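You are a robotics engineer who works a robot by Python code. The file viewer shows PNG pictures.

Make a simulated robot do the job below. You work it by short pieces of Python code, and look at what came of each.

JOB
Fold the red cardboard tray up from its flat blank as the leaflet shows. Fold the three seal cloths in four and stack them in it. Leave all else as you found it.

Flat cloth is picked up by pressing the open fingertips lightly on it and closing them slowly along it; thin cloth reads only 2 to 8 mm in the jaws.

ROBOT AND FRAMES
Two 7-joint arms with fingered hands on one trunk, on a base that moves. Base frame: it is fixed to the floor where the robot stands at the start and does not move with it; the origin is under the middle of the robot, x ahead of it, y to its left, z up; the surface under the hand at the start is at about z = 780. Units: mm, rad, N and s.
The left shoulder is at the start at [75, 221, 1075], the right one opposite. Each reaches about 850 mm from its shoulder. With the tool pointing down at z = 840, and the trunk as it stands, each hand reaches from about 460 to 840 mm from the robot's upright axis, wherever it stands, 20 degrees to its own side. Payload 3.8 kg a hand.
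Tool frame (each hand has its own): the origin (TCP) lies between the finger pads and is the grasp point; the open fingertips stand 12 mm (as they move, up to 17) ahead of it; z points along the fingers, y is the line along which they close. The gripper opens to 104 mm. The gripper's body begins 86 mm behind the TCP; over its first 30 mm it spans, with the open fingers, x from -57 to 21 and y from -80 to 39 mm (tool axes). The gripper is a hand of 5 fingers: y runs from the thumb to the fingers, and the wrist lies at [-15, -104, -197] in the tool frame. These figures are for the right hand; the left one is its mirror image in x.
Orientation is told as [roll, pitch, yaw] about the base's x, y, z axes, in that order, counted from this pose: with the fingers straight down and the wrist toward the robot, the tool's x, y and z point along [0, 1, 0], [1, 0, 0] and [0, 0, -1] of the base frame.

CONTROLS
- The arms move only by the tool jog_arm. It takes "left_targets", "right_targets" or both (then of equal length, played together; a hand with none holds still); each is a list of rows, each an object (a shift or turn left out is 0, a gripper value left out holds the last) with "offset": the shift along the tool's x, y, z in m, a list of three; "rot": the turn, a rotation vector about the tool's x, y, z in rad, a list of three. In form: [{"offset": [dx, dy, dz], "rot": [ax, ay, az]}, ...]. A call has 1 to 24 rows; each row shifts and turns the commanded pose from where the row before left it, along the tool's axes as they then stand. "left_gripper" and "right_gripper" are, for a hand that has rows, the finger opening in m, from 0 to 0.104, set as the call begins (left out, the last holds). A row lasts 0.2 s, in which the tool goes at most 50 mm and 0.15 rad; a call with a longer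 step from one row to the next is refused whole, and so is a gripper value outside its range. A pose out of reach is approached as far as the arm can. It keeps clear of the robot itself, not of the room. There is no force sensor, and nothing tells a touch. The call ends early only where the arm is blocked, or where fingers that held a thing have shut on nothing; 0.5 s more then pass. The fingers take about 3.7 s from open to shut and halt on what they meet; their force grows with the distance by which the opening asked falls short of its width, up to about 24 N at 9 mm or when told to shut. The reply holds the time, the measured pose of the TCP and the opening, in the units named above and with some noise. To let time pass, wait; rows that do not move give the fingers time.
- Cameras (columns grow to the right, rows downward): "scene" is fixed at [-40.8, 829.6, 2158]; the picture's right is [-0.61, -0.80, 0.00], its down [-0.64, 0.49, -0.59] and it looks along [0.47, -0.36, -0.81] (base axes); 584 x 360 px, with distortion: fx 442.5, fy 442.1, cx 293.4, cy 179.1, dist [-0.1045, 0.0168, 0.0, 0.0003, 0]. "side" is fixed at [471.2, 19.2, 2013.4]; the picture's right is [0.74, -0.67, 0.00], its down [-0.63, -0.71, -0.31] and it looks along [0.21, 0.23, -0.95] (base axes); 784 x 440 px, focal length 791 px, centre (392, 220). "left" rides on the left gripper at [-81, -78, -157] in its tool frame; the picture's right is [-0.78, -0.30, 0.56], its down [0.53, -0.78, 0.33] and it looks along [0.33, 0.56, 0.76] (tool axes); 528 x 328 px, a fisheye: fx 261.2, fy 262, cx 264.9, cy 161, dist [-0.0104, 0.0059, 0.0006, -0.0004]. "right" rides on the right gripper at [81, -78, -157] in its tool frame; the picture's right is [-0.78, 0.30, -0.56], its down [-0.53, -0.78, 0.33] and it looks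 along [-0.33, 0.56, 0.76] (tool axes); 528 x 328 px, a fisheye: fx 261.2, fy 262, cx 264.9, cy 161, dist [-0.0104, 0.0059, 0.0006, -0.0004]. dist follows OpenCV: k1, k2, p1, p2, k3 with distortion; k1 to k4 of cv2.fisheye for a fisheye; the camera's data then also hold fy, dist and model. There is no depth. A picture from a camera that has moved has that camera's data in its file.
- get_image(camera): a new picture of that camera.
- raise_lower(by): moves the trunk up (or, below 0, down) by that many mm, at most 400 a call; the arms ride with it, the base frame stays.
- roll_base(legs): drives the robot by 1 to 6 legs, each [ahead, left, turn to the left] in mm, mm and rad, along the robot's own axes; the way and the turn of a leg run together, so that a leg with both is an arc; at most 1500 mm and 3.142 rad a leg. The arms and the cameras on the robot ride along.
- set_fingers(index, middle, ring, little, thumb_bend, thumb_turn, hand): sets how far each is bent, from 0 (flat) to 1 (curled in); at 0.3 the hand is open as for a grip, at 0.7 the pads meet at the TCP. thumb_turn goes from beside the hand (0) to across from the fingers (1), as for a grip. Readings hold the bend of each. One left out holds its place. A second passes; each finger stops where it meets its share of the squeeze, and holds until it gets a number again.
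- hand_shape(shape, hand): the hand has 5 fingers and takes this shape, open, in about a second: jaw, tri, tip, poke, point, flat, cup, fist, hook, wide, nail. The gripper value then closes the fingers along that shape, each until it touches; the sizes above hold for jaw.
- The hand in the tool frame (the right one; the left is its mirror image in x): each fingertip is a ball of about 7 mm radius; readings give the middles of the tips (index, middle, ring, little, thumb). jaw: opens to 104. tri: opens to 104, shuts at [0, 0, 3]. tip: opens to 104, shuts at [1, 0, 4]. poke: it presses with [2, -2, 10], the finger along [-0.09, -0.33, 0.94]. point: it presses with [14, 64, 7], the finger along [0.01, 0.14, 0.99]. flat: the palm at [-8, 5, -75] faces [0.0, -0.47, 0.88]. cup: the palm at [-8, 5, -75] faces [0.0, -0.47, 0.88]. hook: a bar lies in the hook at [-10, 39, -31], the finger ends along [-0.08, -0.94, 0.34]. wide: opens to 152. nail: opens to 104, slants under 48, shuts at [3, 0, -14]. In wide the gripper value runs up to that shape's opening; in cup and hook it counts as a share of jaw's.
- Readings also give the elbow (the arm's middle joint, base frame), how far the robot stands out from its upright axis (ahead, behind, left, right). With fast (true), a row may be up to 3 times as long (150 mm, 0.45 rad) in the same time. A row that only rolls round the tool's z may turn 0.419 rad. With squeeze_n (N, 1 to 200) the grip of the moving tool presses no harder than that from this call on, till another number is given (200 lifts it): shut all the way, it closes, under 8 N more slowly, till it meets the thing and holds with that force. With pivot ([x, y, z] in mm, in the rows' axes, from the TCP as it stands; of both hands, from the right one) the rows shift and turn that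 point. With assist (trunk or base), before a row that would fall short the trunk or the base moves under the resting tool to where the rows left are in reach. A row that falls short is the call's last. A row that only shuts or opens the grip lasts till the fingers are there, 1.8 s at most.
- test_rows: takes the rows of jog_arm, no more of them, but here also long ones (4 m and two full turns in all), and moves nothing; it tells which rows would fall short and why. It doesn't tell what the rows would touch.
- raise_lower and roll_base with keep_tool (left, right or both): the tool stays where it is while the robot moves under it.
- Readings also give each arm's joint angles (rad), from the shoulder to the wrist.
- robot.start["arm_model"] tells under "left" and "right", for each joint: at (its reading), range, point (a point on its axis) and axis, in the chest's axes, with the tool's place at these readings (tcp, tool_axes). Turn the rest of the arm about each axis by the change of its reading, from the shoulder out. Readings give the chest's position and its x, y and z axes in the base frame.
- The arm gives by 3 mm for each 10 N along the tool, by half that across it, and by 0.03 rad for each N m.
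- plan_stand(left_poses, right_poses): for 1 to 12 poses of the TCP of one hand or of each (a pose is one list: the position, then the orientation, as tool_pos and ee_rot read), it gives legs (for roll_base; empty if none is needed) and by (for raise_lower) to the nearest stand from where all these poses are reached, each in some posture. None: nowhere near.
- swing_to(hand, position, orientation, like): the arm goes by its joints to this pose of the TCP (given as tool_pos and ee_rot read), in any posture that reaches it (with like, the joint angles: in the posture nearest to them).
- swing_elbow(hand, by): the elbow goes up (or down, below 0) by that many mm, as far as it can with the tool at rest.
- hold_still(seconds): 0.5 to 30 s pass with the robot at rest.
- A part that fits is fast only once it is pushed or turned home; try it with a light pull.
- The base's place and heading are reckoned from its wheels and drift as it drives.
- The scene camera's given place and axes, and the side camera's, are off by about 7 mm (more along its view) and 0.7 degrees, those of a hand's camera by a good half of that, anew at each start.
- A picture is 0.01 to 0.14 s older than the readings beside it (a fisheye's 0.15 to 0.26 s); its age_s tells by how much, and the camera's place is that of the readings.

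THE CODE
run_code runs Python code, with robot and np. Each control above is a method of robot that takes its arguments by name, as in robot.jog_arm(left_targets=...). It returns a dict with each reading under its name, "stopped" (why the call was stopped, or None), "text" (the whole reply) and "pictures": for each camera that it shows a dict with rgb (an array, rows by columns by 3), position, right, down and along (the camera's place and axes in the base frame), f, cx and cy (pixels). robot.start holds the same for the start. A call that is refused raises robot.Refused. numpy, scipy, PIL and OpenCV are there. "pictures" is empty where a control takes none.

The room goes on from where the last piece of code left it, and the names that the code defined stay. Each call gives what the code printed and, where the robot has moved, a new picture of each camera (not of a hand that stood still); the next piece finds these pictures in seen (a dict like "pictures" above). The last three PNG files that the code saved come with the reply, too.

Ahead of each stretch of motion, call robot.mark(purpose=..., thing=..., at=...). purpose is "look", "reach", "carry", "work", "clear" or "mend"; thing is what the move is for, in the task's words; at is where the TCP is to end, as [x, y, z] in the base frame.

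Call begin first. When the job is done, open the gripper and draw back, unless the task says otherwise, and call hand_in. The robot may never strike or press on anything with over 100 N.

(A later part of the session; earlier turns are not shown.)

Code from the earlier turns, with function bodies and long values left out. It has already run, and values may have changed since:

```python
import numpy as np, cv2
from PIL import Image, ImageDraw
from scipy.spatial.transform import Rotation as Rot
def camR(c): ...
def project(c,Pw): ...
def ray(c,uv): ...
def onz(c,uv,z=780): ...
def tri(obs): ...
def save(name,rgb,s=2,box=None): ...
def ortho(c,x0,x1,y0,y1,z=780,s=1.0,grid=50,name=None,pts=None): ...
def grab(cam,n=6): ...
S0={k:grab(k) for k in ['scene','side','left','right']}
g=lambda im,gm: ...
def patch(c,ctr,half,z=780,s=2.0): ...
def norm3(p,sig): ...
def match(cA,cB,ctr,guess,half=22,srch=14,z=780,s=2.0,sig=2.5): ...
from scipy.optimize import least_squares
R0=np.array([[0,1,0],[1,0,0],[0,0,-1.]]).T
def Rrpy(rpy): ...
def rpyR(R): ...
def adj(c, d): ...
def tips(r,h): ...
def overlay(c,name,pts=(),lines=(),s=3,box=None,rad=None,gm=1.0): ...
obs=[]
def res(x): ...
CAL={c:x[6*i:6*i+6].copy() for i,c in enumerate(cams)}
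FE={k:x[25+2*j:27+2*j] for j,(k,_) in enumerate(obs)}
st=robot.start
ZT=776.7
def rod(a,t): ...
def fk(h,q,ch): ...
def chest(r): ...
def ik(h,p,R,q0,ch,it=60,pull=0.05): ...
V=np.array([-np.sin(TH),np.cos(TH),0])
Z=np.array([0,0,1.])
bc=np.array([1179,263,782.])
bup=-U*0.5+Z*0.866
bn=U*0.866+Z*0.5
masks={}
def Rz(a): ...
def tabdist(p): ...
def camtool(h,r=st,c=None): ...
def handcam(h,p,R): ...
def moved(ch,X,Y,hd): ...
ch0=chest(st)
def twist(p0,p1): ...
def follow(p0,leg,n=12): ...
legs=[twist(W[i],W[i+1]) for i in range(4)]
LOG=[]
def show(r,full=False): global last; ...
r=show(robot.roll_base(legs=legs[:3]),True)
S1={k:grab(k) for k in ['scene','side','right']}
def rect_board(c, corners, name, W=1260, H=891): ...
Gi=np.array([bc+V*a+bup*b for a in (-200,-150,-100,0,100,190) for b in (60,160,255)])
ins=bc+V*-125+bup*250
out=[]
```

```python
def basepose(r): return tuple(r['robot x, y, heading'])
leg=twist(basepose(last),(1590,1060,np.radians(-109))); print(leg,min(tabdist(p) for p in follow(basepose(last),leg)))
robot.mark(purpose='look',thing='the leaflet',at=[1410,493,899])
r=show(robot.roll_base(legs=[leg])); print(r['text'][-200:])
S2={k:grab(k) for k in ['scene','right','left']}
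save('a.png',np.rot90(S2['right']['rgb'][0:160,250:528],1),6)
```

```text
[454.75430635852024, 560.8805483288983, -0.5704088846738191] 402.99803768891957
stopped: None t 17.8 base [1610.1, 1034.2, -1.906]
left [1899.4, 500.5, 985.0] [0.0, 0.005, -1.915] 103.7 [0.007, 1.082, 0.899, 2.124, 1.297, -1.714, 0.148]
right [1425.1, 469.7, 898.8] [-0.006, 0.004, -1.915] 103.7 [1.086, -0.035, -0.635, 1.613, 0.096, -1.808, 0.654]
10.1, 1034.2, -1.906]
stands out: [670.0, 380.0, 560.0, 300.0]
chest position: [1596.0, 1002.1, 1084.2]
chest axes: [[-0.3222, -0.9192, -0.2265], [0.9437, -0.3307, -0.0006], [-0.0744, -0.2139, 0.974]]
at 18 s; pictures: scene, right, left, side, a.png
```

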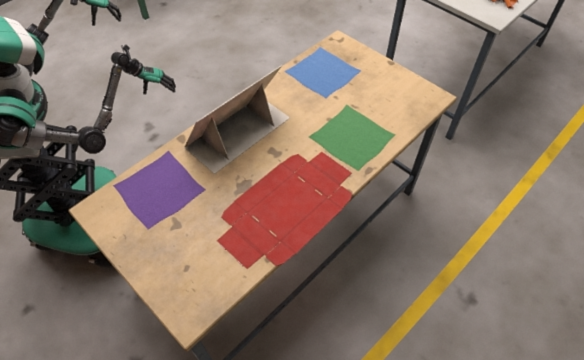

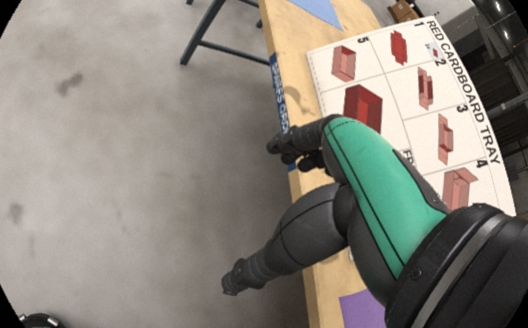

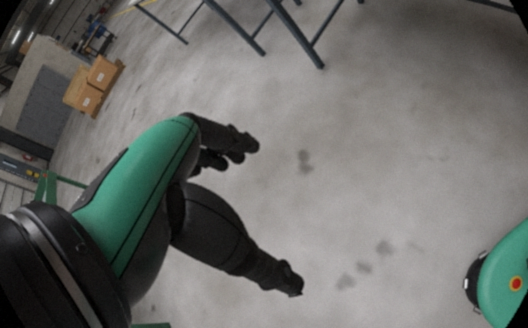

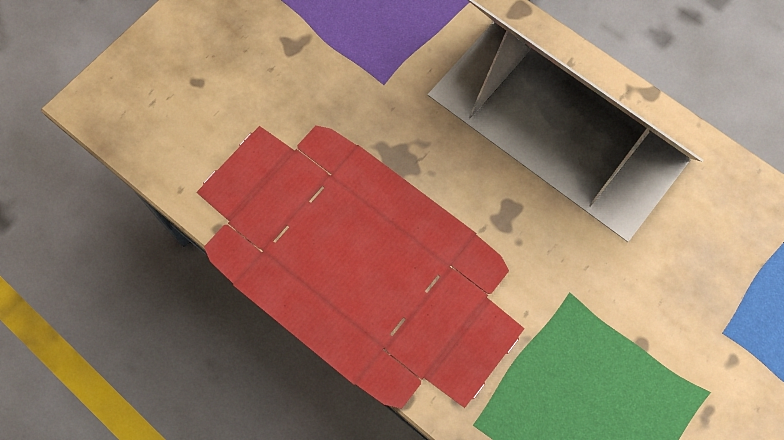

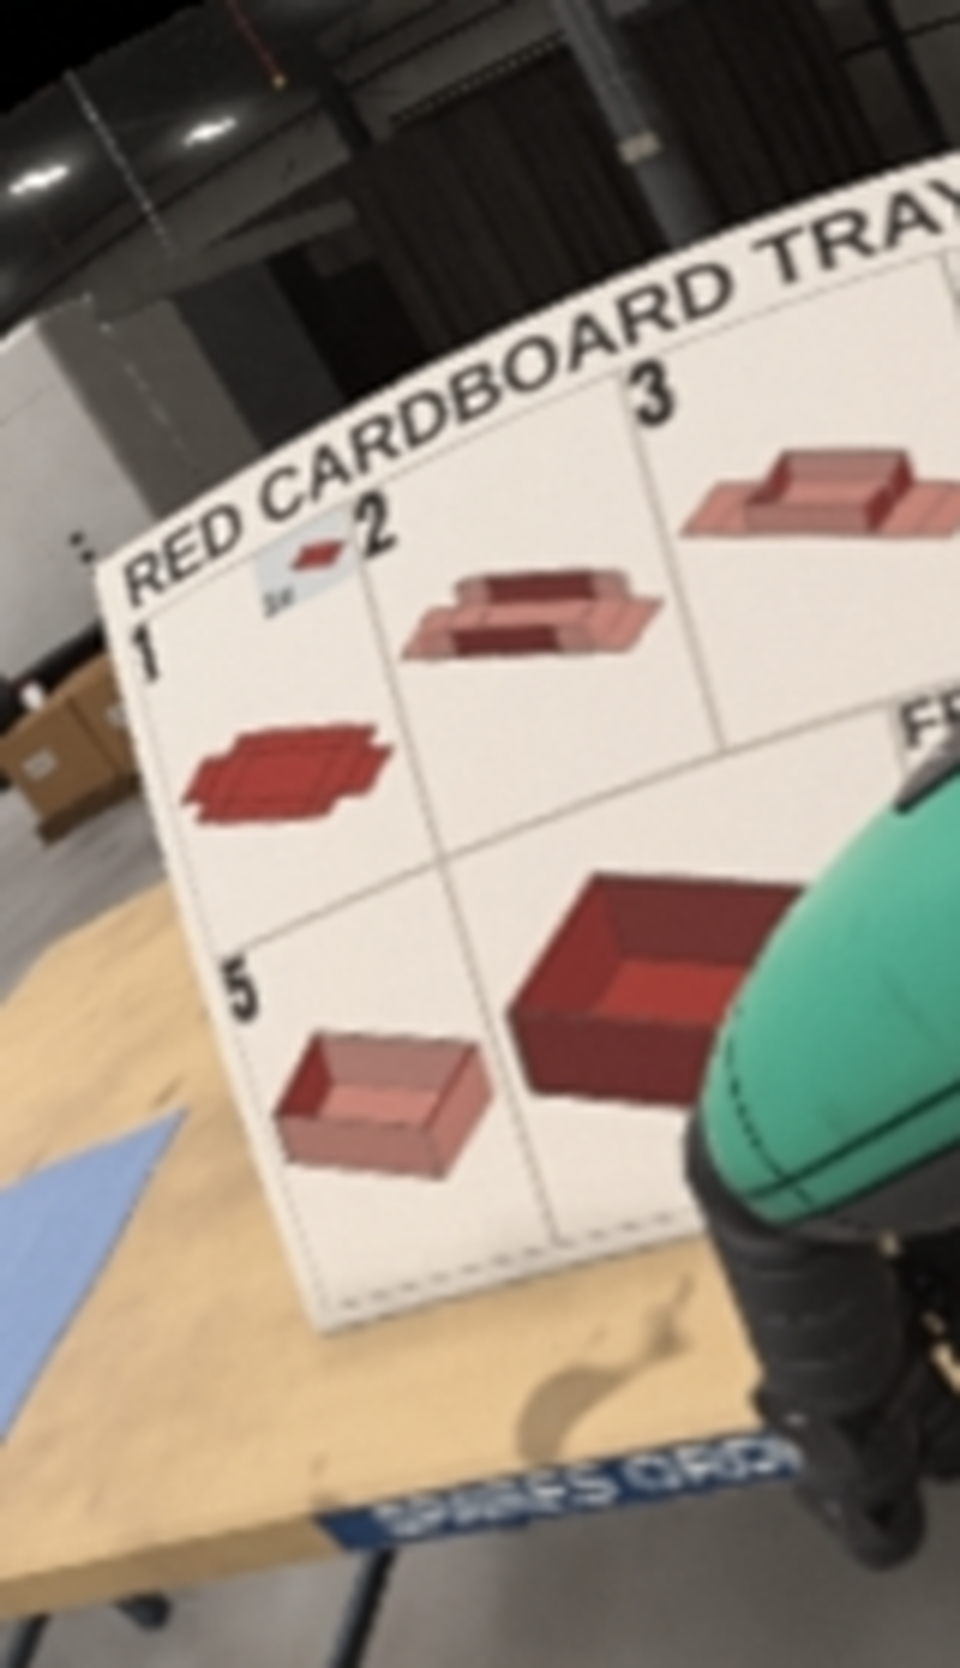

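```python
CS=adj(S2['scene'],CAL['scene']); 
overlay(CS,'a.png',np.vstack([tips(last,'right'),tips(last,'left'),[last['right_elbow']],[[*basepose(last)[:2],0]]]),rad=7,s=5,box=(0,0,260,280),gm=0.7)
SD=adj(grab('side',12),CAL['side'])
def orthoF(c,O,ang,a0,a1,b0,b1,z,s=3,grid=20,name=None,pts=None):
    # frame: a along heading ang (up in the picture), b to the left
    e1=np.array([np.cos(ang),np.sin(ang),0]); e2=np.array([-np.sin(ang),np.cos(ang),0])
    A,B=np.meshgrid(a1-np.arange(int((a1-a0)*s))/s,b1-np.arange(int((b1-b0)*s))/s,indexing='ij')
    uv=project(c,np.array([O[0],O[1],z])+A[...,None]*e1+B[...,None]*e2).astype(np.float32)
    img=cv2.remap(np.asarray(c['rgb']).astype(np.uint8),uv[...,0],uv[...,1],cv2.INTER_CUBIC)
    if name:
        im=Image.fromarray(img); d=ImageDraw.Draw(im,'RGBA')
        for a in np.arange(np.ceil(a0/grid)*grid,a1,grid):
            r_=(a1-a)*s; d.line([(0,r_),(im.width,r_)],fill=(255,255,255,45)); d.text((2,r_-11),str(int(a)),fill=(0,255,255,255))
        for b in np.arange(np.ceil(b0/grid)*grid,b1,grid):
            q=(b1-b)*s; d.line([(q,0),(q,im.height)],fill=(255,255,255,45)); d.text((q+2,2),str(int(b)),fill=(0,255,255,255))
        for p in (pts if pts is not None else []):
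            q=(b1-p[1])*s; r_=(a1-p[0])*s; d.ellipse([q-2,r_-2,q+2,r_+2],fill=(255,255,0,255))
        im.save(name)
    return img
def slotc(c,g,z):
    im=ortho(c,g[0]-24,g[0]+24,g[1]-10,g[1]+10,z=z,s=4).astype(float)[...,1]; w=np.clip(im-np.median(im)-25,0,None)
    i,j=np.indices(w.shape); return np.array([g[0]+24-(w*i).sum()/w.sum()/4,g[1]+10-(w*j).sum()/w.sum()/4])
SL={k:slotc(SD,FE[k],ZT+1) for k in ('slotLF','slotLN','slotRF','slotRN')}
BO=np.mean(list(SL.values()),0); d=SL['slotLF']+SL['slotLN']-SL['slotRF']-SL['slotRN']; BA=np.arctan2(-d[0],d[1])
print(SL,BO,np.degrees(BA),np.linalg.norm(d)/2,np.linalg.norm(SL['slotLF']-SL['slotLN']))
orthoF(SD,BO,BA,-180,180,0,300,ZT+1.5,s=4,name='b.png');orthoF(SD,BO,BA,-180,180,-320,0,ZT+1.5,s=4,name='c.png');
```

```text
{'slotLF': array([696.01009462, 432.87959989]), 'slotLN': array([610.94661541, 419.3630659 ]), 'slotRF': array([734.70311487, 191.93250285]), 'slotRN': array([646.57212541, 177.8582218 ])} [672.05798758 305.50834761] 8.75720118079405 244.07125980593963 86.1306692551834
at 18 s; pictures: a.png, b.png, c.png
```

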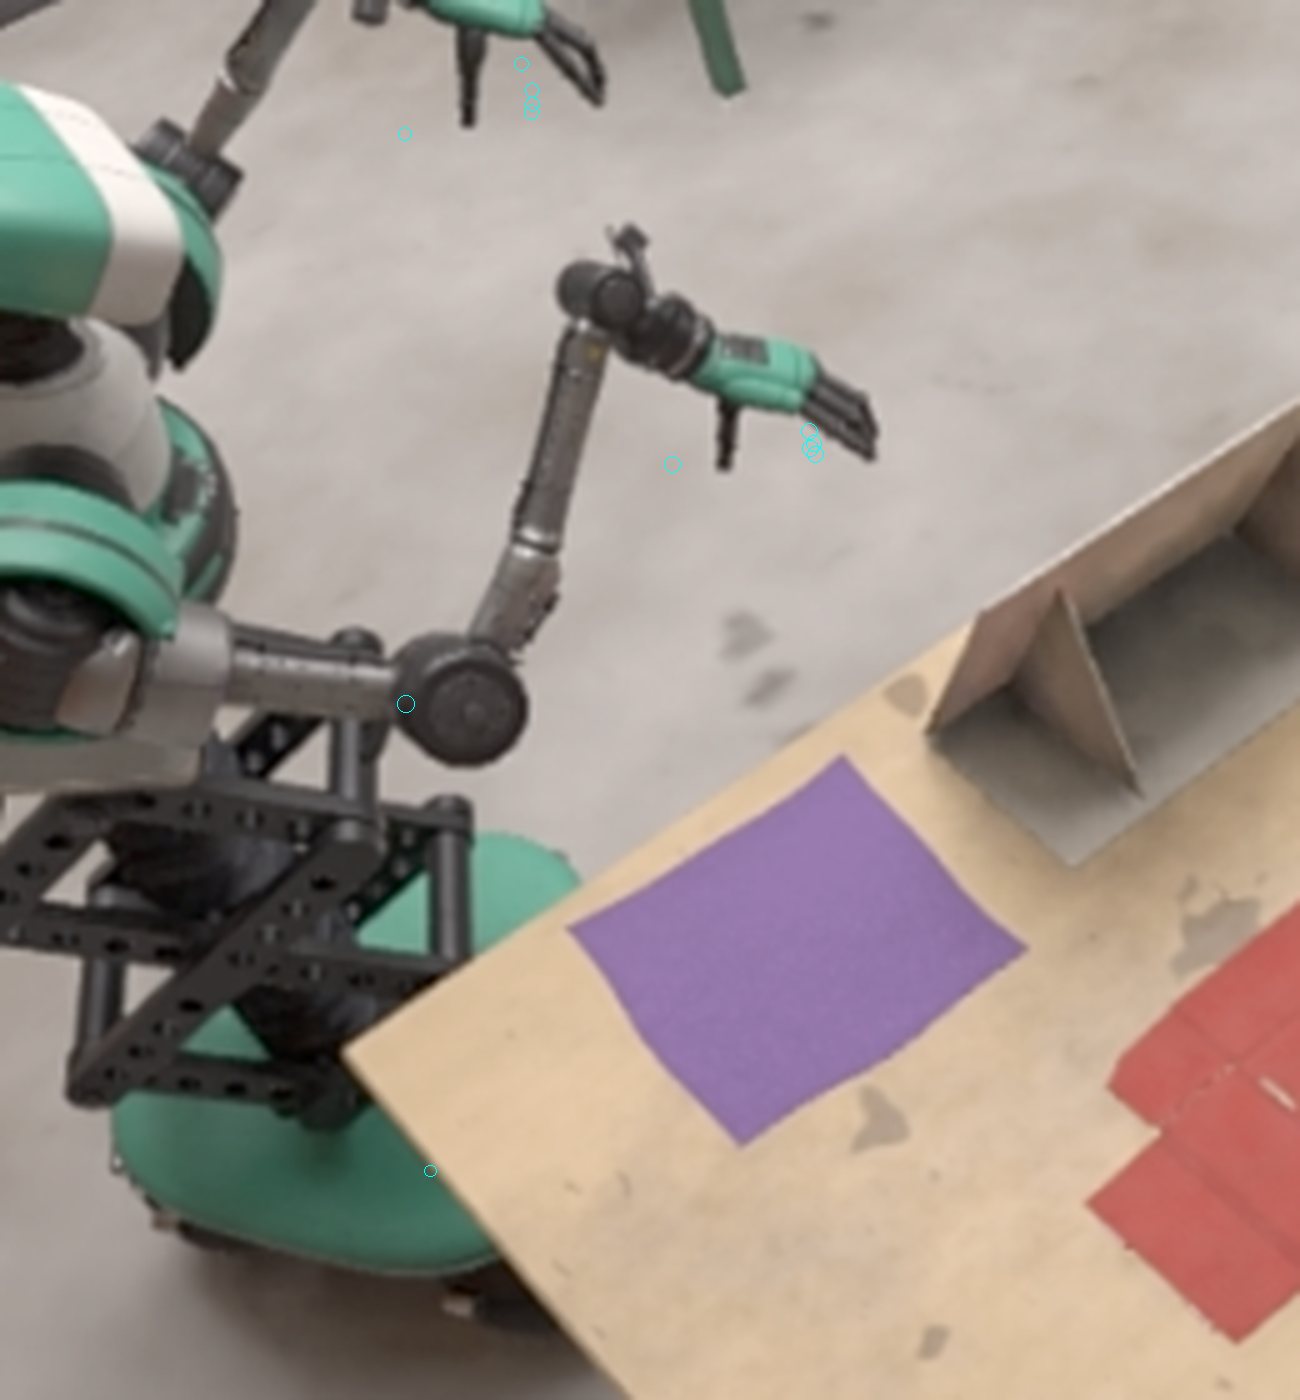

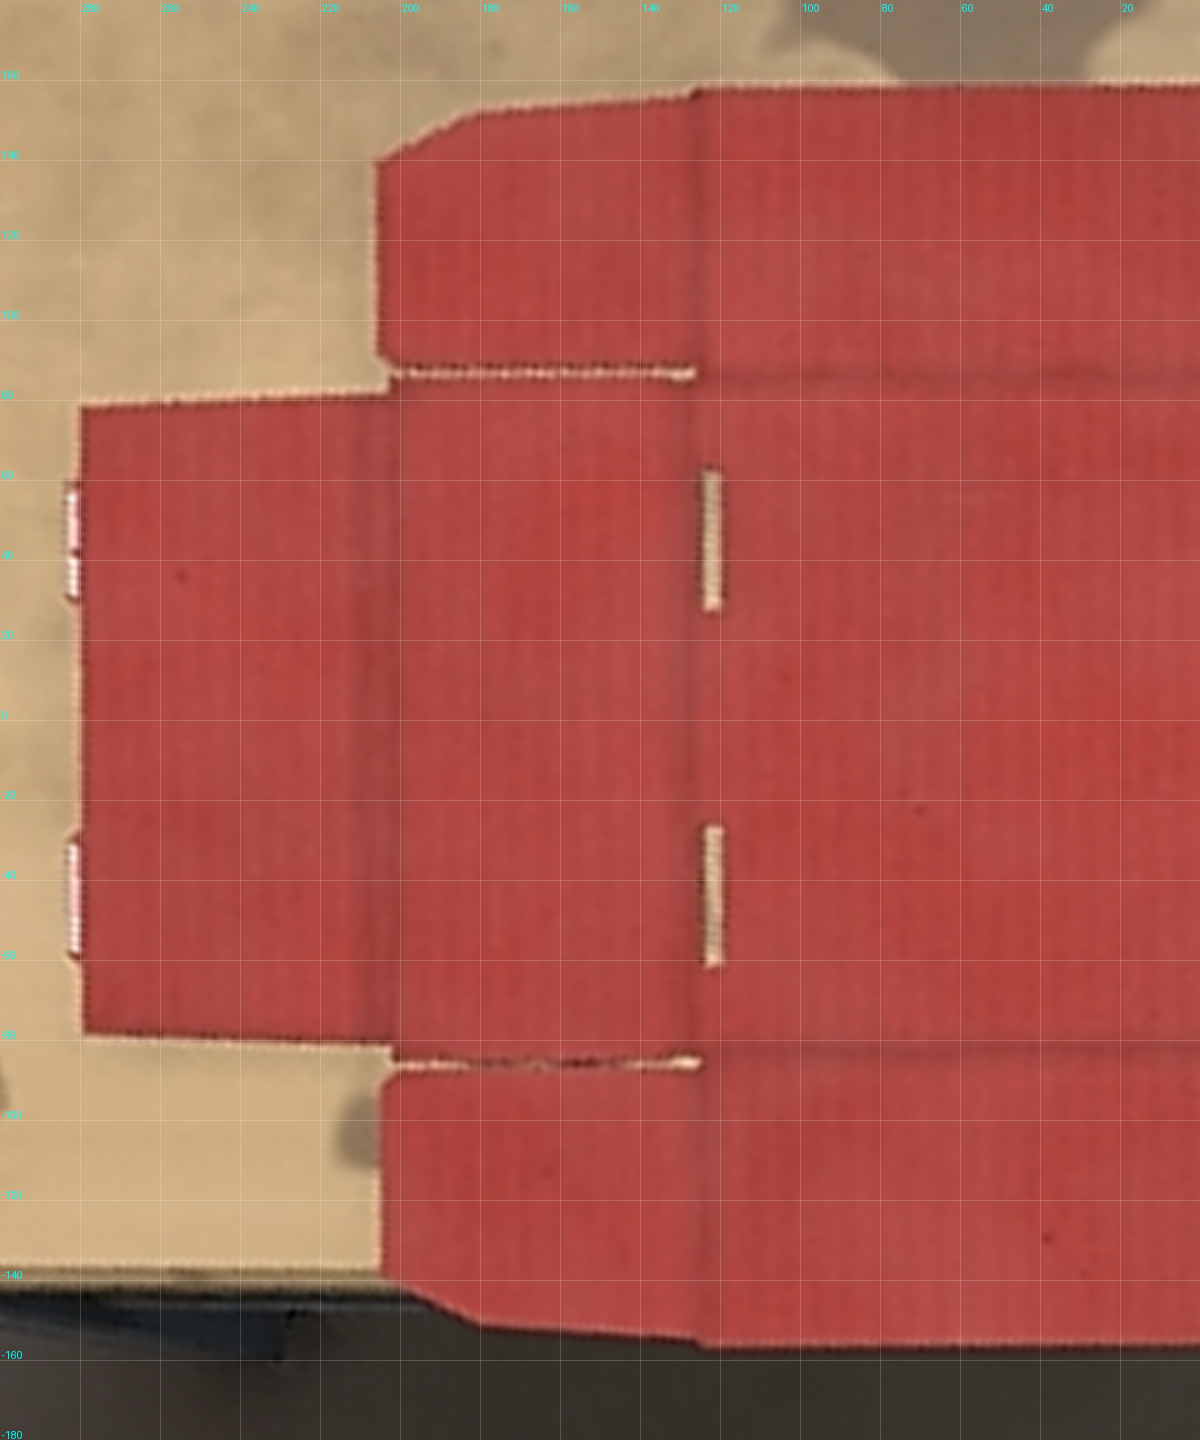

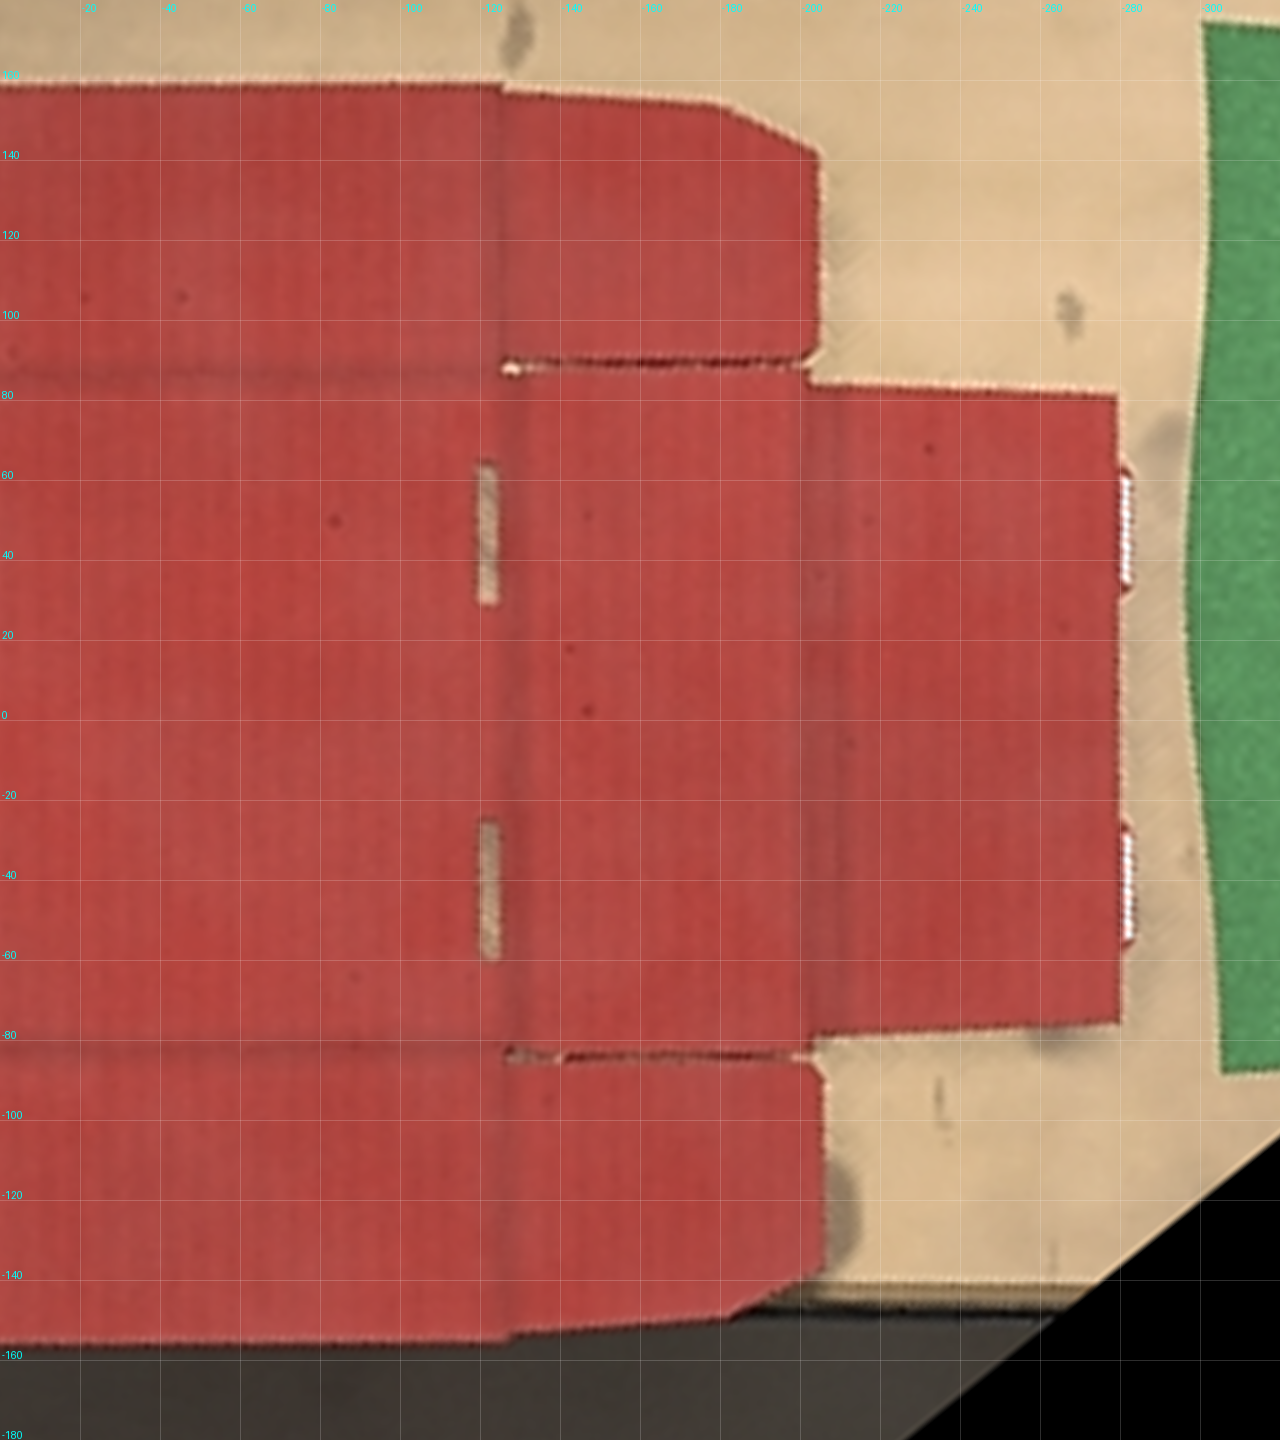

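```python
def Ry(a): return Rot.from_euler('y',a).as_matrix()
def Rx(a): return Rot.from_euler('x',a).as_matrix()
rad=np.radians
def Rt(yaw=0,pitch=0,roll=0):
    # yaw about up; pitch>0 tips the fingers back toward the wrist side, <0 forward; roll>0 tips them to the left
    return Rz(rad(yaw))@Ry(rad(pitch))@Rx(rad(roll))@R0
chR=(ch0[0]-[1.8,-1.4,0],ch0[1])
seqR=[((150,-50,10),15,0),((150,-50,10),15,20),((40,-50,60),15,10),((-160,-50,0),20,-25),((-160,-50,0),20,0),((-40,-50,60),20,-10),((-110,-190,40),30,0),((0,-110,40),40,0),((110,-190,40),30,0),((-70,-285,10),60,-15),((0,-285,10),85,-15),((0,-128,140),85,-15),((0,-100,40),85,0),((0,-125,30),90,0),((0,-55,10),60,0),((0,-55,10),90,0)]
for dz in (0,80):
  for D in (520,560,600,640,680):
    q=np.array(st['right_joint angles']); o=[]
    for (a,b,z),yw,pt in seqR:
        q,e,er,mg,pts=ik('right',np.array([D+a,b,ZT+z]),Rt(yw,pt),q,(chR[0]+[0,0,dz],chR[1]),it=50)
        o.append('%.2f'%mg if e<1 and er<.01 else 'X%d'%e)
    print(dz,D,' '.join(o))
```

```text
0 520 0.55 0.40 0.48 X57 X12 0.22 0.05 0.50 0.89 0.45 0.61 0.67 0.70 0.67 0.67 0.76
0 560 0.49 X9 0.49 X12 0.11 0.36 0.19 0.67 0.85 0.69 0.49 0.58 0.64 0.60 0.85 0.70
0 600 0.39 X42 X1234 X1098 X1098 X1067 X338 X372 X315 X287 X266 X323 X401 X383 X446 X453
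0 640 X18 X80 0.58 0.22 0.38 0.67 0.49 0.80 0.72 0.90 0.26 0.48 0.58 0.53 0.84 0.63
0 680 X54 X110 0.43 0.34 0.52 0.80 0.66 0.82 X17 X837 X880 X700 X779 X806 X786 X813
80 520 0.55 0.36 0.46 0.14 0.15 0.31 0.16 0.59 0.91 0.69 0.58 0.67 0.73 0.70 0.78 0.79
80 560 0.47 X23 0.55 0.22 0.25 0.45 0.29 0.75 0.95 0.83 0.53 0.64 0.72 0.67 0.96 0.77
80 600 0.32 X56 0.61 0.30 0.37 0.59 0.43 0.90 0.84 0.99 0.47 0.59 0.69 0.64 0.88 0.74
80 640 X35 X94 X955 X776 X534 X465 X388 X418 X383 X353 X340 X347 X436 X422 X485 X490
80 680 X64 X108 0.45 0.52 0.64 0.93 0.74 0.90 X34 X1000 X983 X681 X833 X793 X874 X830
at 18 s; pictures: none, as the robot has not moved
```

```python
tr,tl=tips(last,'right'),tips(last,'left')
pairs=[(tr[4],(725,462)),(tr[0],(870,452)),(tl[4],(468,119)),(tl[0],(598,97))]
def rs(x): return np.concatenate([project(CS,Rz(x[2])@(p-[*basepose(last)[:2],0])+[x[0],x[1],0])-(np.array(uv)/5-0.4) for p,uv in pairs])
s_=least_squares(rs,basepose(last)); print(s_.x,basepose(last),np.round(s_.fun,1))
true0=tuple(s_.x)
BA=rad(9.0); A_=np.array([np.cos(BA),np.sin(BA),0]); B_=np.array([-np.sin(BA),np.cos(BA),0]); BO=BO+A_[:2]*0.8
goal=(*(BO-570*A_[:2]),BA); print(goal)
W=[true0,(1080,1470,rad(-81.5)),(380,1365,rad(-81.5)),(-50,800,BA),goal]
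legs=[twist(W[i],W[i+1]) for i in range(4)]; print(np.round(legs,2),[round(min(tabdist(p) for p in follow(W[i],legs[i]))) for i in range(4)])
```

```text
[ 1.60392383e+03  9.91414755e+02 -4.71939142e-02] (1610.1, 1034.2, -1.906) [-0.   0.8 -1.3 -3.   1.1  1.1  0.5  1.9]
(np.float64(109.86578411039454), np.float64(216.4658501079163), np.float64(0.15707963267948966))
[[-7.6876e+02  4.1400e+00 -1.3800e+00]
 [ 3.8000e-01 -7.0783e+02  0.0000e+00]
 [-1.4100e+01 -7.8945e+02  1.5800e+00]
 [ 6.6610e+01 -6.0136e+02  0.0000e+00]] [192, 499, 499, 428]
at 18 s; pictures: none, as the robot has not moved
```

```python
true0=(s_.x[0],s_.x[1],basepose(last)[2]+s_.x[2])
W=[true0,(1080,1470,rad(-81.5)),(380,1365,rad(-81.5)),(-60,800,BA)]
legs=[twist(W[i],W[i+1]) for i in range(3)]; cl=[round(min(tabdist(p) for p in follow(W[i],legs[i]))) for i in range(3)]; print(np.round(legs,2),cl)
assert min(cl)>395
robot.mark(purpose='reach',thing='the flat blank of the red tray',at=[690,325,899])
r=show(robot.roll_base(legs=legs)); print(r['text'][-100:])
```

```text
[[-4.1904e+02 -5.8304e+02  5.3000e-01]
 [ 3.8000e-01 -7.0783e+02  0.0000e+00]
 [-2.3070e+01 -7.9602e+02  1.5800e+00]] [365, 499, 499]
Traceback (most recent call last):
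  File "code20", line 5, in <module>
    assert min(cl)>395
           ^^^^^^^^^^^
AssertionError
at 18 s; pictures: none, as the robot has not moved
```

```python
W=[true0,(1220,1480,rad(-75)),(380,1365,rad(-81.5)),(-60,800,BA)]
legs=[twist(W[i],W[i+1]) for i in range(3)]; cl=[round(min(tabdist(p) for p in follow(W[i],legs[i]))) for i in range(3)]; print(np.round(legs,2),cl)
assert min(cl)>400
robot.mark(purpose='reach',thing='the flat blank of the red tray',at=[690,325,899])
r=show(robot.roll_base(legs=legs)); print(r['text'][-100:])
```

```text
[[-4.7269e+02 -4.1989e+02  6.4000e-01]
 [-5.8500e+01 -8.4627e+02 -1.1000e-01]
 [-2.3070e+01 -7.9602e+02  1.5800e+00]] [415, 482, 499]
stopped: None t 30.2 base [-60.9, 758.5, 0.203]
left [250.9, 1285.3, 985.6] [0.0, 0.005, 0.195] 103.7 [0.009, 1.082, 0.899, 2.124, 1.297, -1.714, 0.148]
right [521.5, 894.3, 899.4] [-0.004, 0.002, 0.195] 103.7 [1.086, -0.035, -0.635, 1.613, 0.096, -1.81, 0.654]
es: [[0.9541, 0.1966, -0.226], [-0.2018, 0.9794, 0.0002], [0.2214, 0.0454, 0.9741]]
cut short: leg 3
at 30 s; pictures: scene, right, left, side
```

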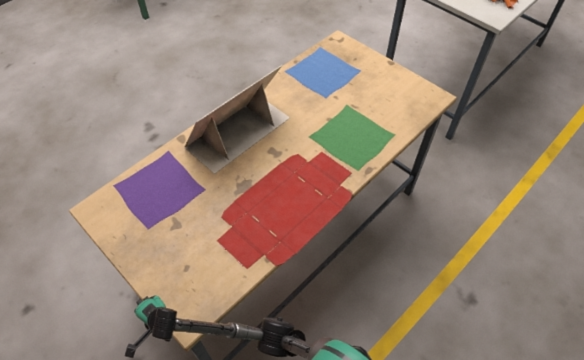

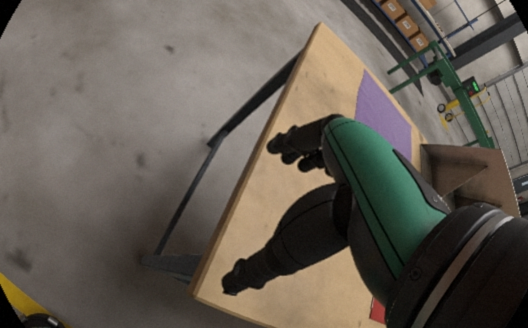

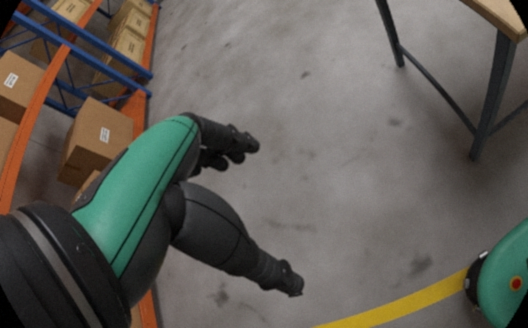

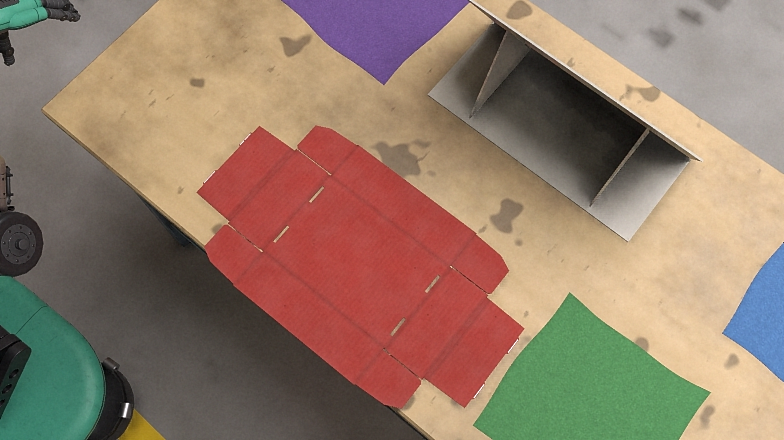

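```python
cr=adj(seen['right'],CAL['right']); pc=onz(cr,[(320,22),(194.5,293)],ZT)[:,:2]; pw=np.array([[1150.1,974.4],[444.5,869.8]])
dA=np.arctan2(*(pw[0]-pw[1])[::-1])-np.arctan2(*(pc[0]-pc[1])[::-1]); print(pc,np.linalg.norm(pc[0]-pc[1]),dA)
bp=basepose(last); tp=(Rz(dA)@np.r_[np.array(bp[:2])-pc[1],0])[:2]+pw[1]; true1=(*tp,bp[2]+dA); print(true1)
leg=twist(true1,goal); print(leg,round(min(tabdist(p) for p in follow(true1,leg))))
assert abs(dA)<0.08 and abs(leg[2])<0.15
r=show(robot.roll_base(legs=[leg])); print(r['text'][-100:])
```

```text
[[1142.71555197  974.74125463]
 [ 451.64864851  862.12126398]] 700.1833526741233 -0.01437448537744121
(np.float64(-69.48514757138582), np.float64(773.5568105803872), np.float64(0.1886255146225588))
[80.86581757597547, -579.6604353795188, -0.03154588194306915] 428
stopped: None t 33.8 base [127.6, 206.8, 0.17]
left [456.7, 724.2, 985.5] [0.0, 0.005, 0.162] 103.7 [0.009, 1.082, 0.899, 2.124, 1.297, -1.714, 0.148]
right [713.7, 324.8, 899.1] [-0.004, 0.003, 0.162] 103.7 [1.086, -0.035, -0.635, 1.613, 0.096, -1.81, 0.654]
.3, 1084.3]
chest axes: [[0.96, 0.165, -0.2261], [-0.1693, 0.9856, 0.0003], [0.2229, 0.038, 0.9741]]
at 34 s; pictures: scene, right, left, side
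```

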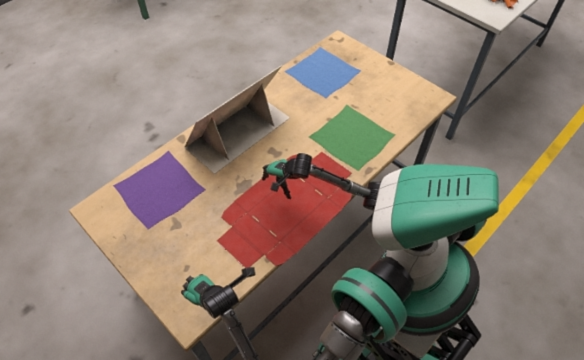

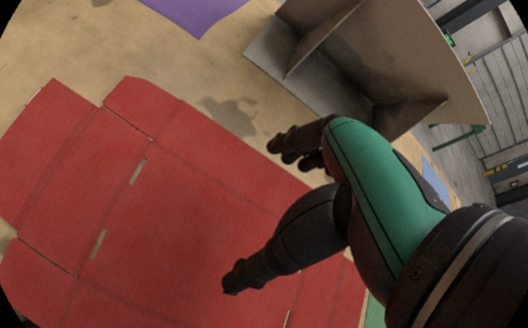

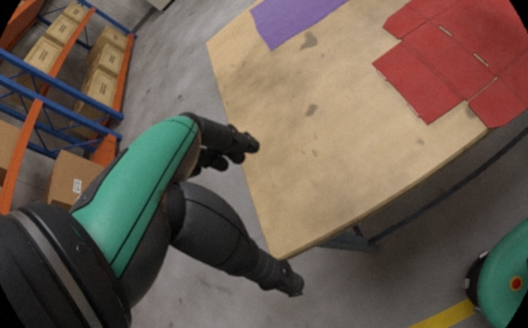

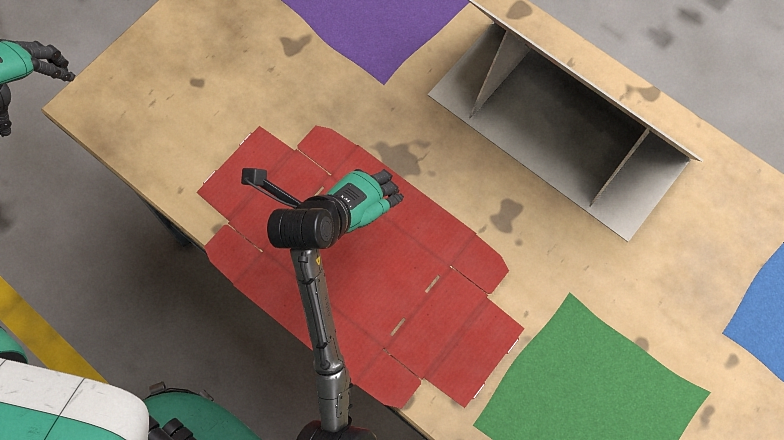

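```python
def B2W(a,b,z=0): return np.array([BO[0],BO[1],ZT])+a*A_+b*B_+z*Z
REF={k:np.r_[v,ZT+(3 if k.startswith('stand') else 1 if k[:2] in('sl','pu','gr','bl') else 0)] for k,v in FE.items()}
for k,(a,b) in dict(ELf=(79,279.5),ELn=(-78.5,279.5),ERf=(79,-279.5),ERn=(-78.5,-279.5),kLf=(85,203),kLn=(-85,203),kRf=(85,-203),kRn=(-85,-203),eLf=(142,202),eRf=(142,-202),gLf=(86,127),gLn=(-86,127),gRf=(86,-127),gRn=(-86,-127)).items(): REF[k]=B2W(a,b,2)
def W_cam(c,off):
    c=dict(c); Rr=Rz(off[2]); c['position']=Rr@np.asarray(c['position'],float)+[off[0],off[1],0]
    for k in('right','down','along'): c[k]=Rr@np.asarray(c[k],float)
    return c
def findfeats(c,h,keys=None,srch=14,thr=0.88,ref=None):
    o=[]
    for k in (keys or REF):
        X=REF[k]; uv=project(c,X)
        if not(10<uv[0]<518 and 10<uv[1]<318) or not masks[h][int(uv[1]),int(uv[0])]: continue
        d=np.linalg.norm(X-c['position']); half=16 if d<450 else 22
        p,sc=match(ref or SD,c,X[:2],(0,0),half=half,srch=srch,z=X[2],sig=2.0)
        if p is not None and sc>thr: o.append((k,project(c,[*p,X[2]])))
    return o
S3={h:grab(h) for h in('left','right')}
bp=basepose(last); dth=goal[2]-bp[2]; off=np.r_[np.array(goal[:2])-(Rz(dth)@[bp[0],bp[1],0])[:2],dth]
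VIEWS=[]
for h in('left','right'):
    VIEWS.append(dict(h=h,c=S0[h],stand=0,o=findfeats(adj(S0[h],CAL[h]),h)))
    VIEWS.append(dict(h=h,c=S3[h],stand=1,o=findfeats(W_cam(adj(S3[h],CAL[h]),off),h,srch=25)))
for v in VIEWS: print(v['h'],v['stand'],[k for k,_ in v['o']])
overlay(S3['right'],'a.png',tips(last,'right'),rad=6,s=8,box=(210,110,350,310),gm=0.6)
overlay(S3['left'],'b.png',tips(last,'left'),rad=6,s=8,box=(180,110,320,310),gm=0.6);
```

```text
left 0 ['slotLN', 'slotRF', 'slotRN', 'st3', 'purNR', 'ELn', 'kLf', 'kLn', 'kRn', 'eLf']
left 1 ['slotLF', 'slotLN', 'st1', 'st2', 'st8', 'ELf', 'ELn', 'kLf', 'kLn', 'eLf']
right 0 ['slotRF', 'slotRN', 'st4', 'st5', 'grFL', 'bluNL', 'standNR', 'st9', 'ERf', 'ERn', 'kRf', 'kRn', 'eRf']
right 1 ['slotLF', 'slotLN', 'st3', 'purNR', 'standNL', 'ELf', 'kLf', 'eLf']
at 34 s; pictures: a.png, b.png
```

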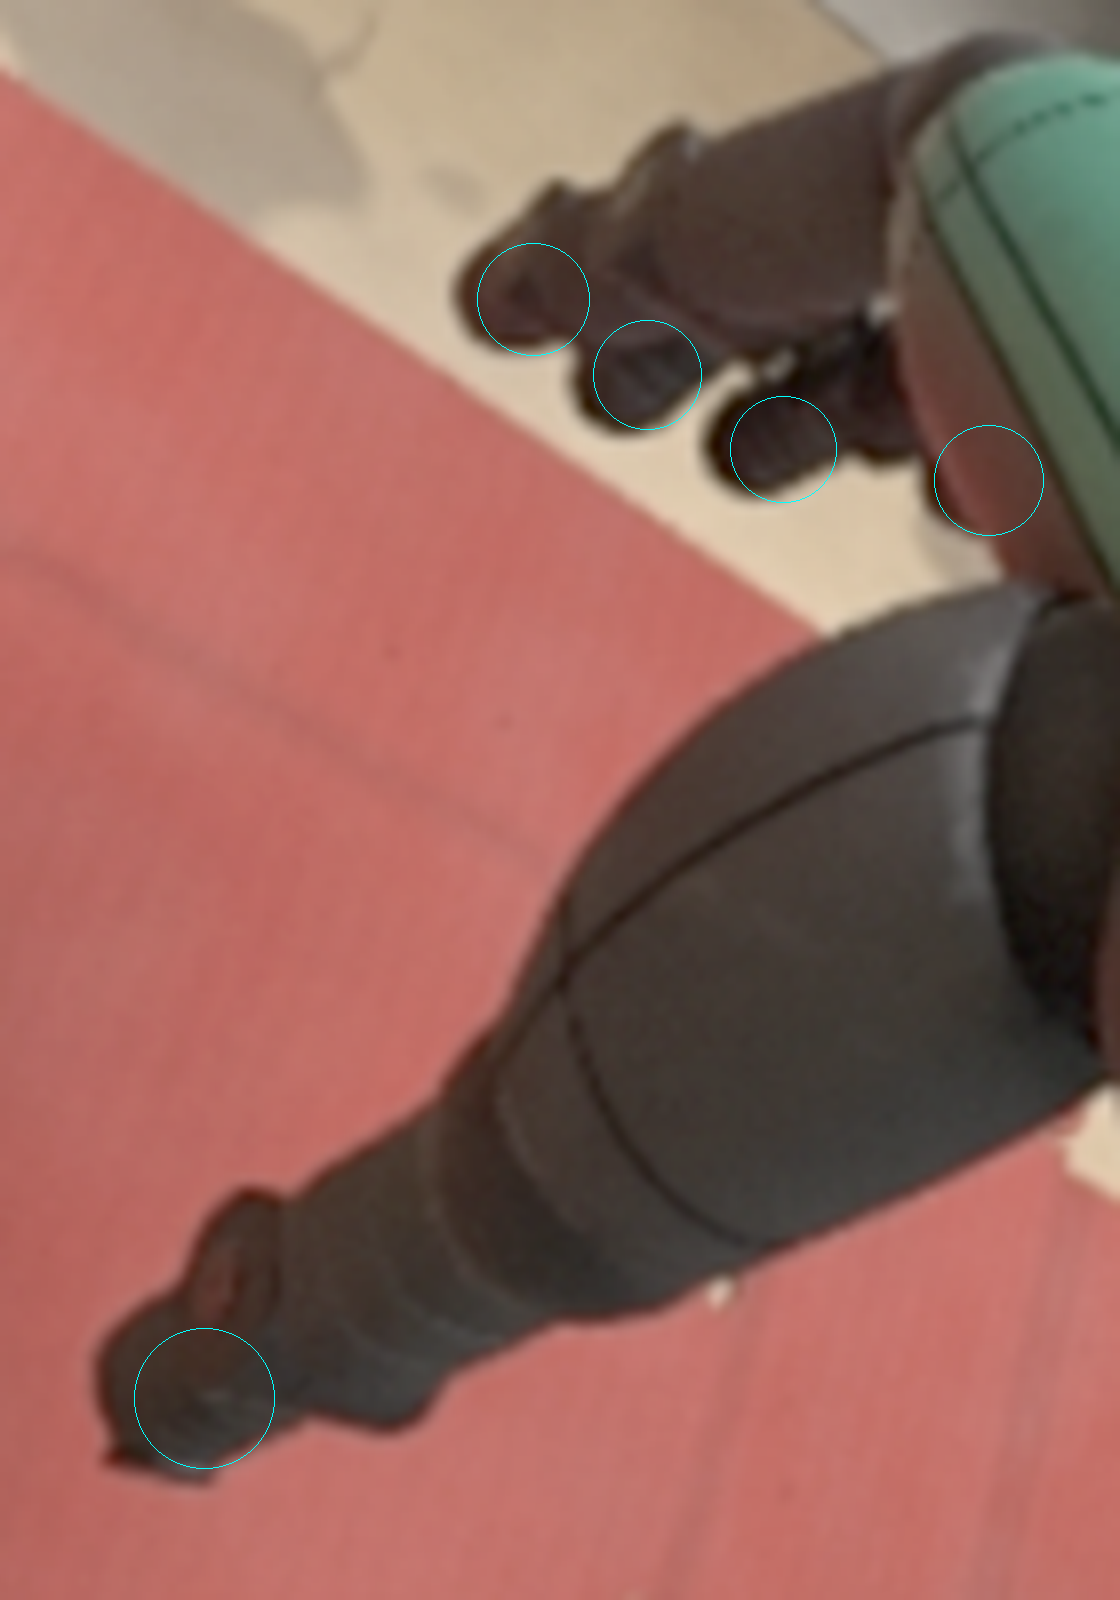

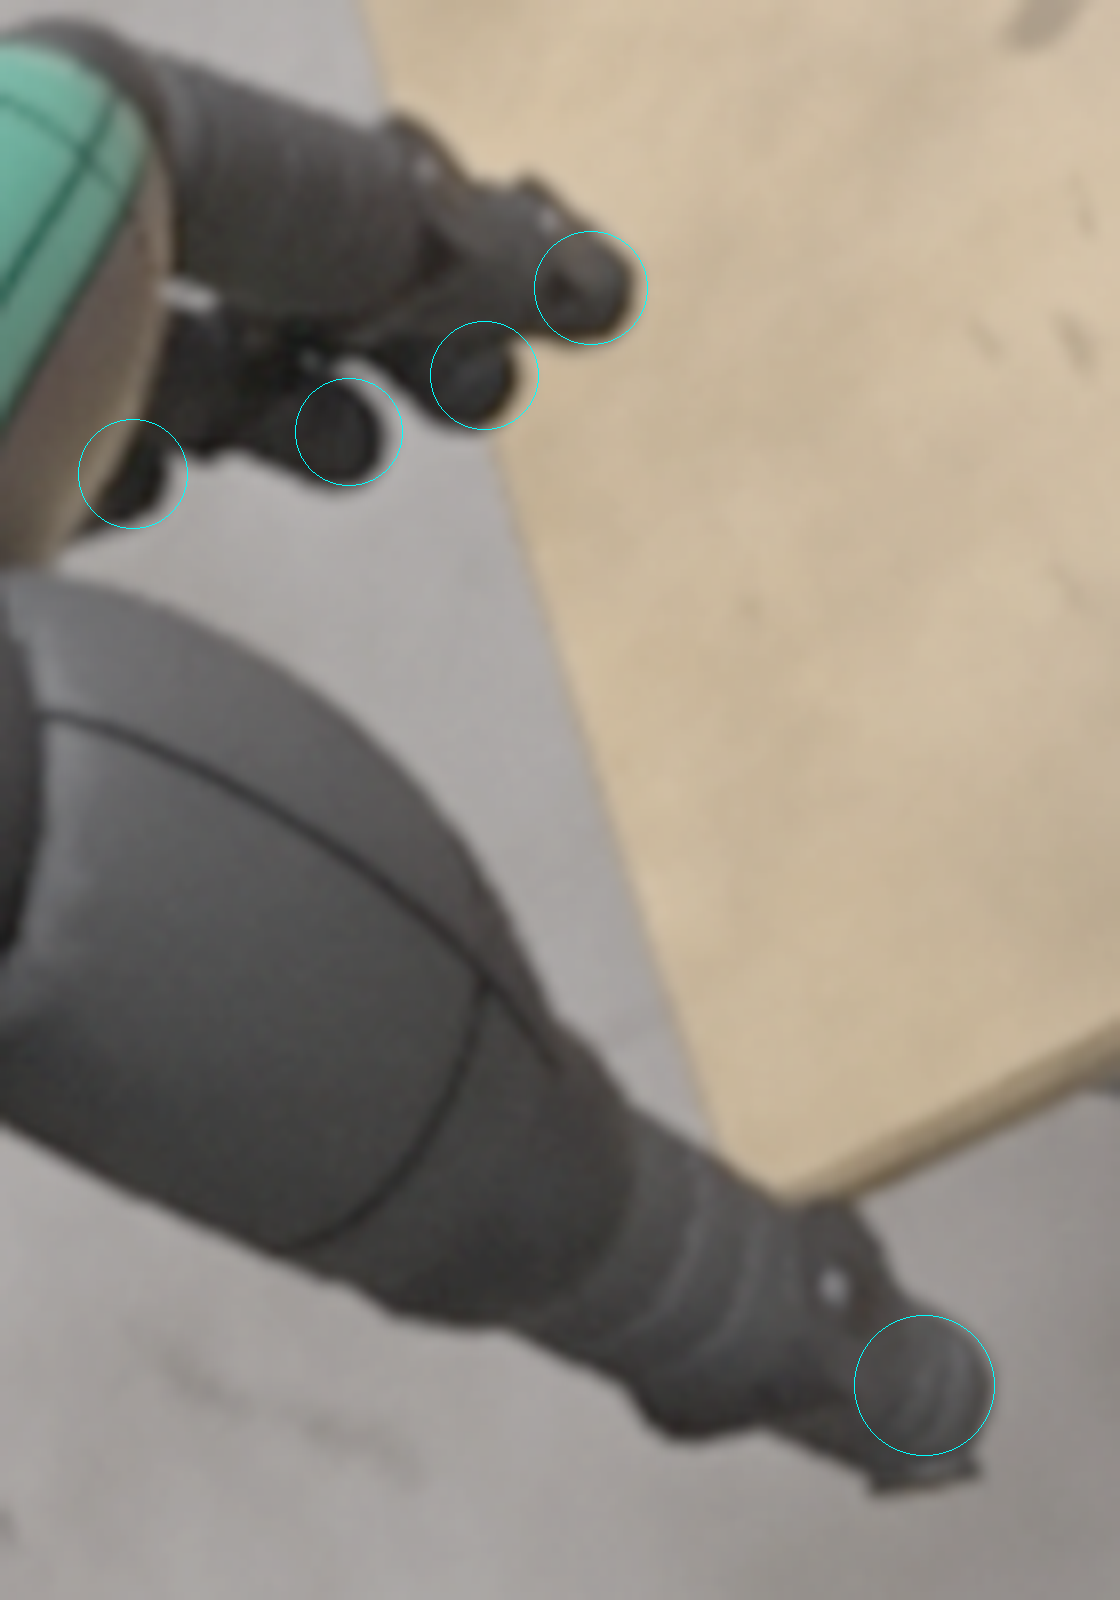

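```python
TIPOBS={'right':[(0,(-2.7,0.2)),(1,(-2.6,0.6)),(2,(-3.0,0)),(4,(-3.3,-1.2))],'left':[(0,(-1.6,0.8)),(1,(-2.0,0.3)),(2,(-1.8,0.4)),(4,(-0.7,0.8))]}
TO={h:[(tips(last,h)[i],project(S3[h],tips(last,h)[i])+d) for i,d in TIPOBS[h]] for h in TIPOBS}
def armerr(c,e,ctr):
    c=dict(c); Re=Rot.from_rotvec(e[3:]).as_matrix(); c['position']=Re@(c['position']-ctr)+ctr+e[:3]
    for k in('right','down','along'): c[k]=Re@c[k]
    return c
sideraw=dict(S0['side']); UVS={k:project(SD,REF[k]) for k in REF}
scobs=[(k,uv) for k,o in obs for cam,uv in o if cam=='scene']
TCP0={h:np.array(st[h+'_tool_pos']) for h in('left','right')}; TCP1={h:np.array(last[h+'_tool_pos']) for h in('left','right')}
def unpack(x): return dict(side=x[:6],scene=x[6:12],left=x[12:18],right=x[18:24],eleft=x[24:30],eright=x[30:36],off=x[36:39],z=x[39])
def res(x):
    p=unpack(x); sd=adj(sideraw,p['side']); r=[]
    X={k:onz(sd,UVS[k],p['z']+REF[k][2]-ZT) for k in REF}
    sc=adj(S0['scene'],p['scene'])
    for k,uv in scobs: r+=list((project(sc,X[k])-uv)/0.3)
    for v in VIEWS:
        h=v['h']; c=armerr(adj(v['c'],p[h]),p['e'+h],(TCP1 if v['stand'] else TCP0)[h])
        if v['stand']: c=W_cam(c,p['off'])
        for k,uv in v['o']: r+=list((project(c,X[k])-uv)/0.6)
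    for h in TO:
        for Xt,uv in TO[h]: r+=list((project(adj(S3[h],p[h]),Xt)-uv)/0.8)
    for k,(sp,sr) in dict(side=(5,.008),scene=(5,.008),left=(3,.005),right=(3,.005),eleft=(2,.004),eright=(2,.004)).items(): r+=list(p[k][:3]/sp)+list(p[k][3:]/sr)
    r.append((p['z']-780)/5); return np.array(r)
x0=np.r_[CAL['side'],CAL['scene'],CAL['left'],CAL['right'],np.zeros(12),off,ZT]
sol=least_squares(res,x0,loss='soft_l1',x_scale='jac'); p_=unpack(sol.x); print(sol.cost,len(sol.fun))
for k,v in p_.items(): print(k,np.round(v,4))
print(off)
```

```text
17.385737330203572 171
side [ 3.4843e+00  3.0065e+00 -3.9822e+00  6.8000e-03  1.2500e-02  2.4000e-03]
scene [ 6.344e-01  3.378e+00  5.377e-01 -1.500e-03  5.200e-03  5.000e-04]
left [ 1.144e+00 -1.181e-01  6.464e-01  1.500e-03  1.000e-04 -2.000e-04]
right [ 2.7301e+00  1.3400e-01 -1.7981e+00  1.2000e-03 -2.5000e-03 -9.0000e-04]
eleft [ 2.1143e+00 -8.0100e-02  1.9517e+00  4.0000e-04 -2.6000e-03  2.3000e-03]
eright [-1.3526e+00  7.2870e-01 -1.3045e+00  1.5000e-03  5.0000e-04  2.1000e-03]
off [-2.29955e+01  2.46568e+01 -2.11000e-02]
z 777.8563
[-2.03954232e+01  1.13317040e+01 -1.29203673e-02]
at 34 s; pictures: none, as the robot has not moved
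```

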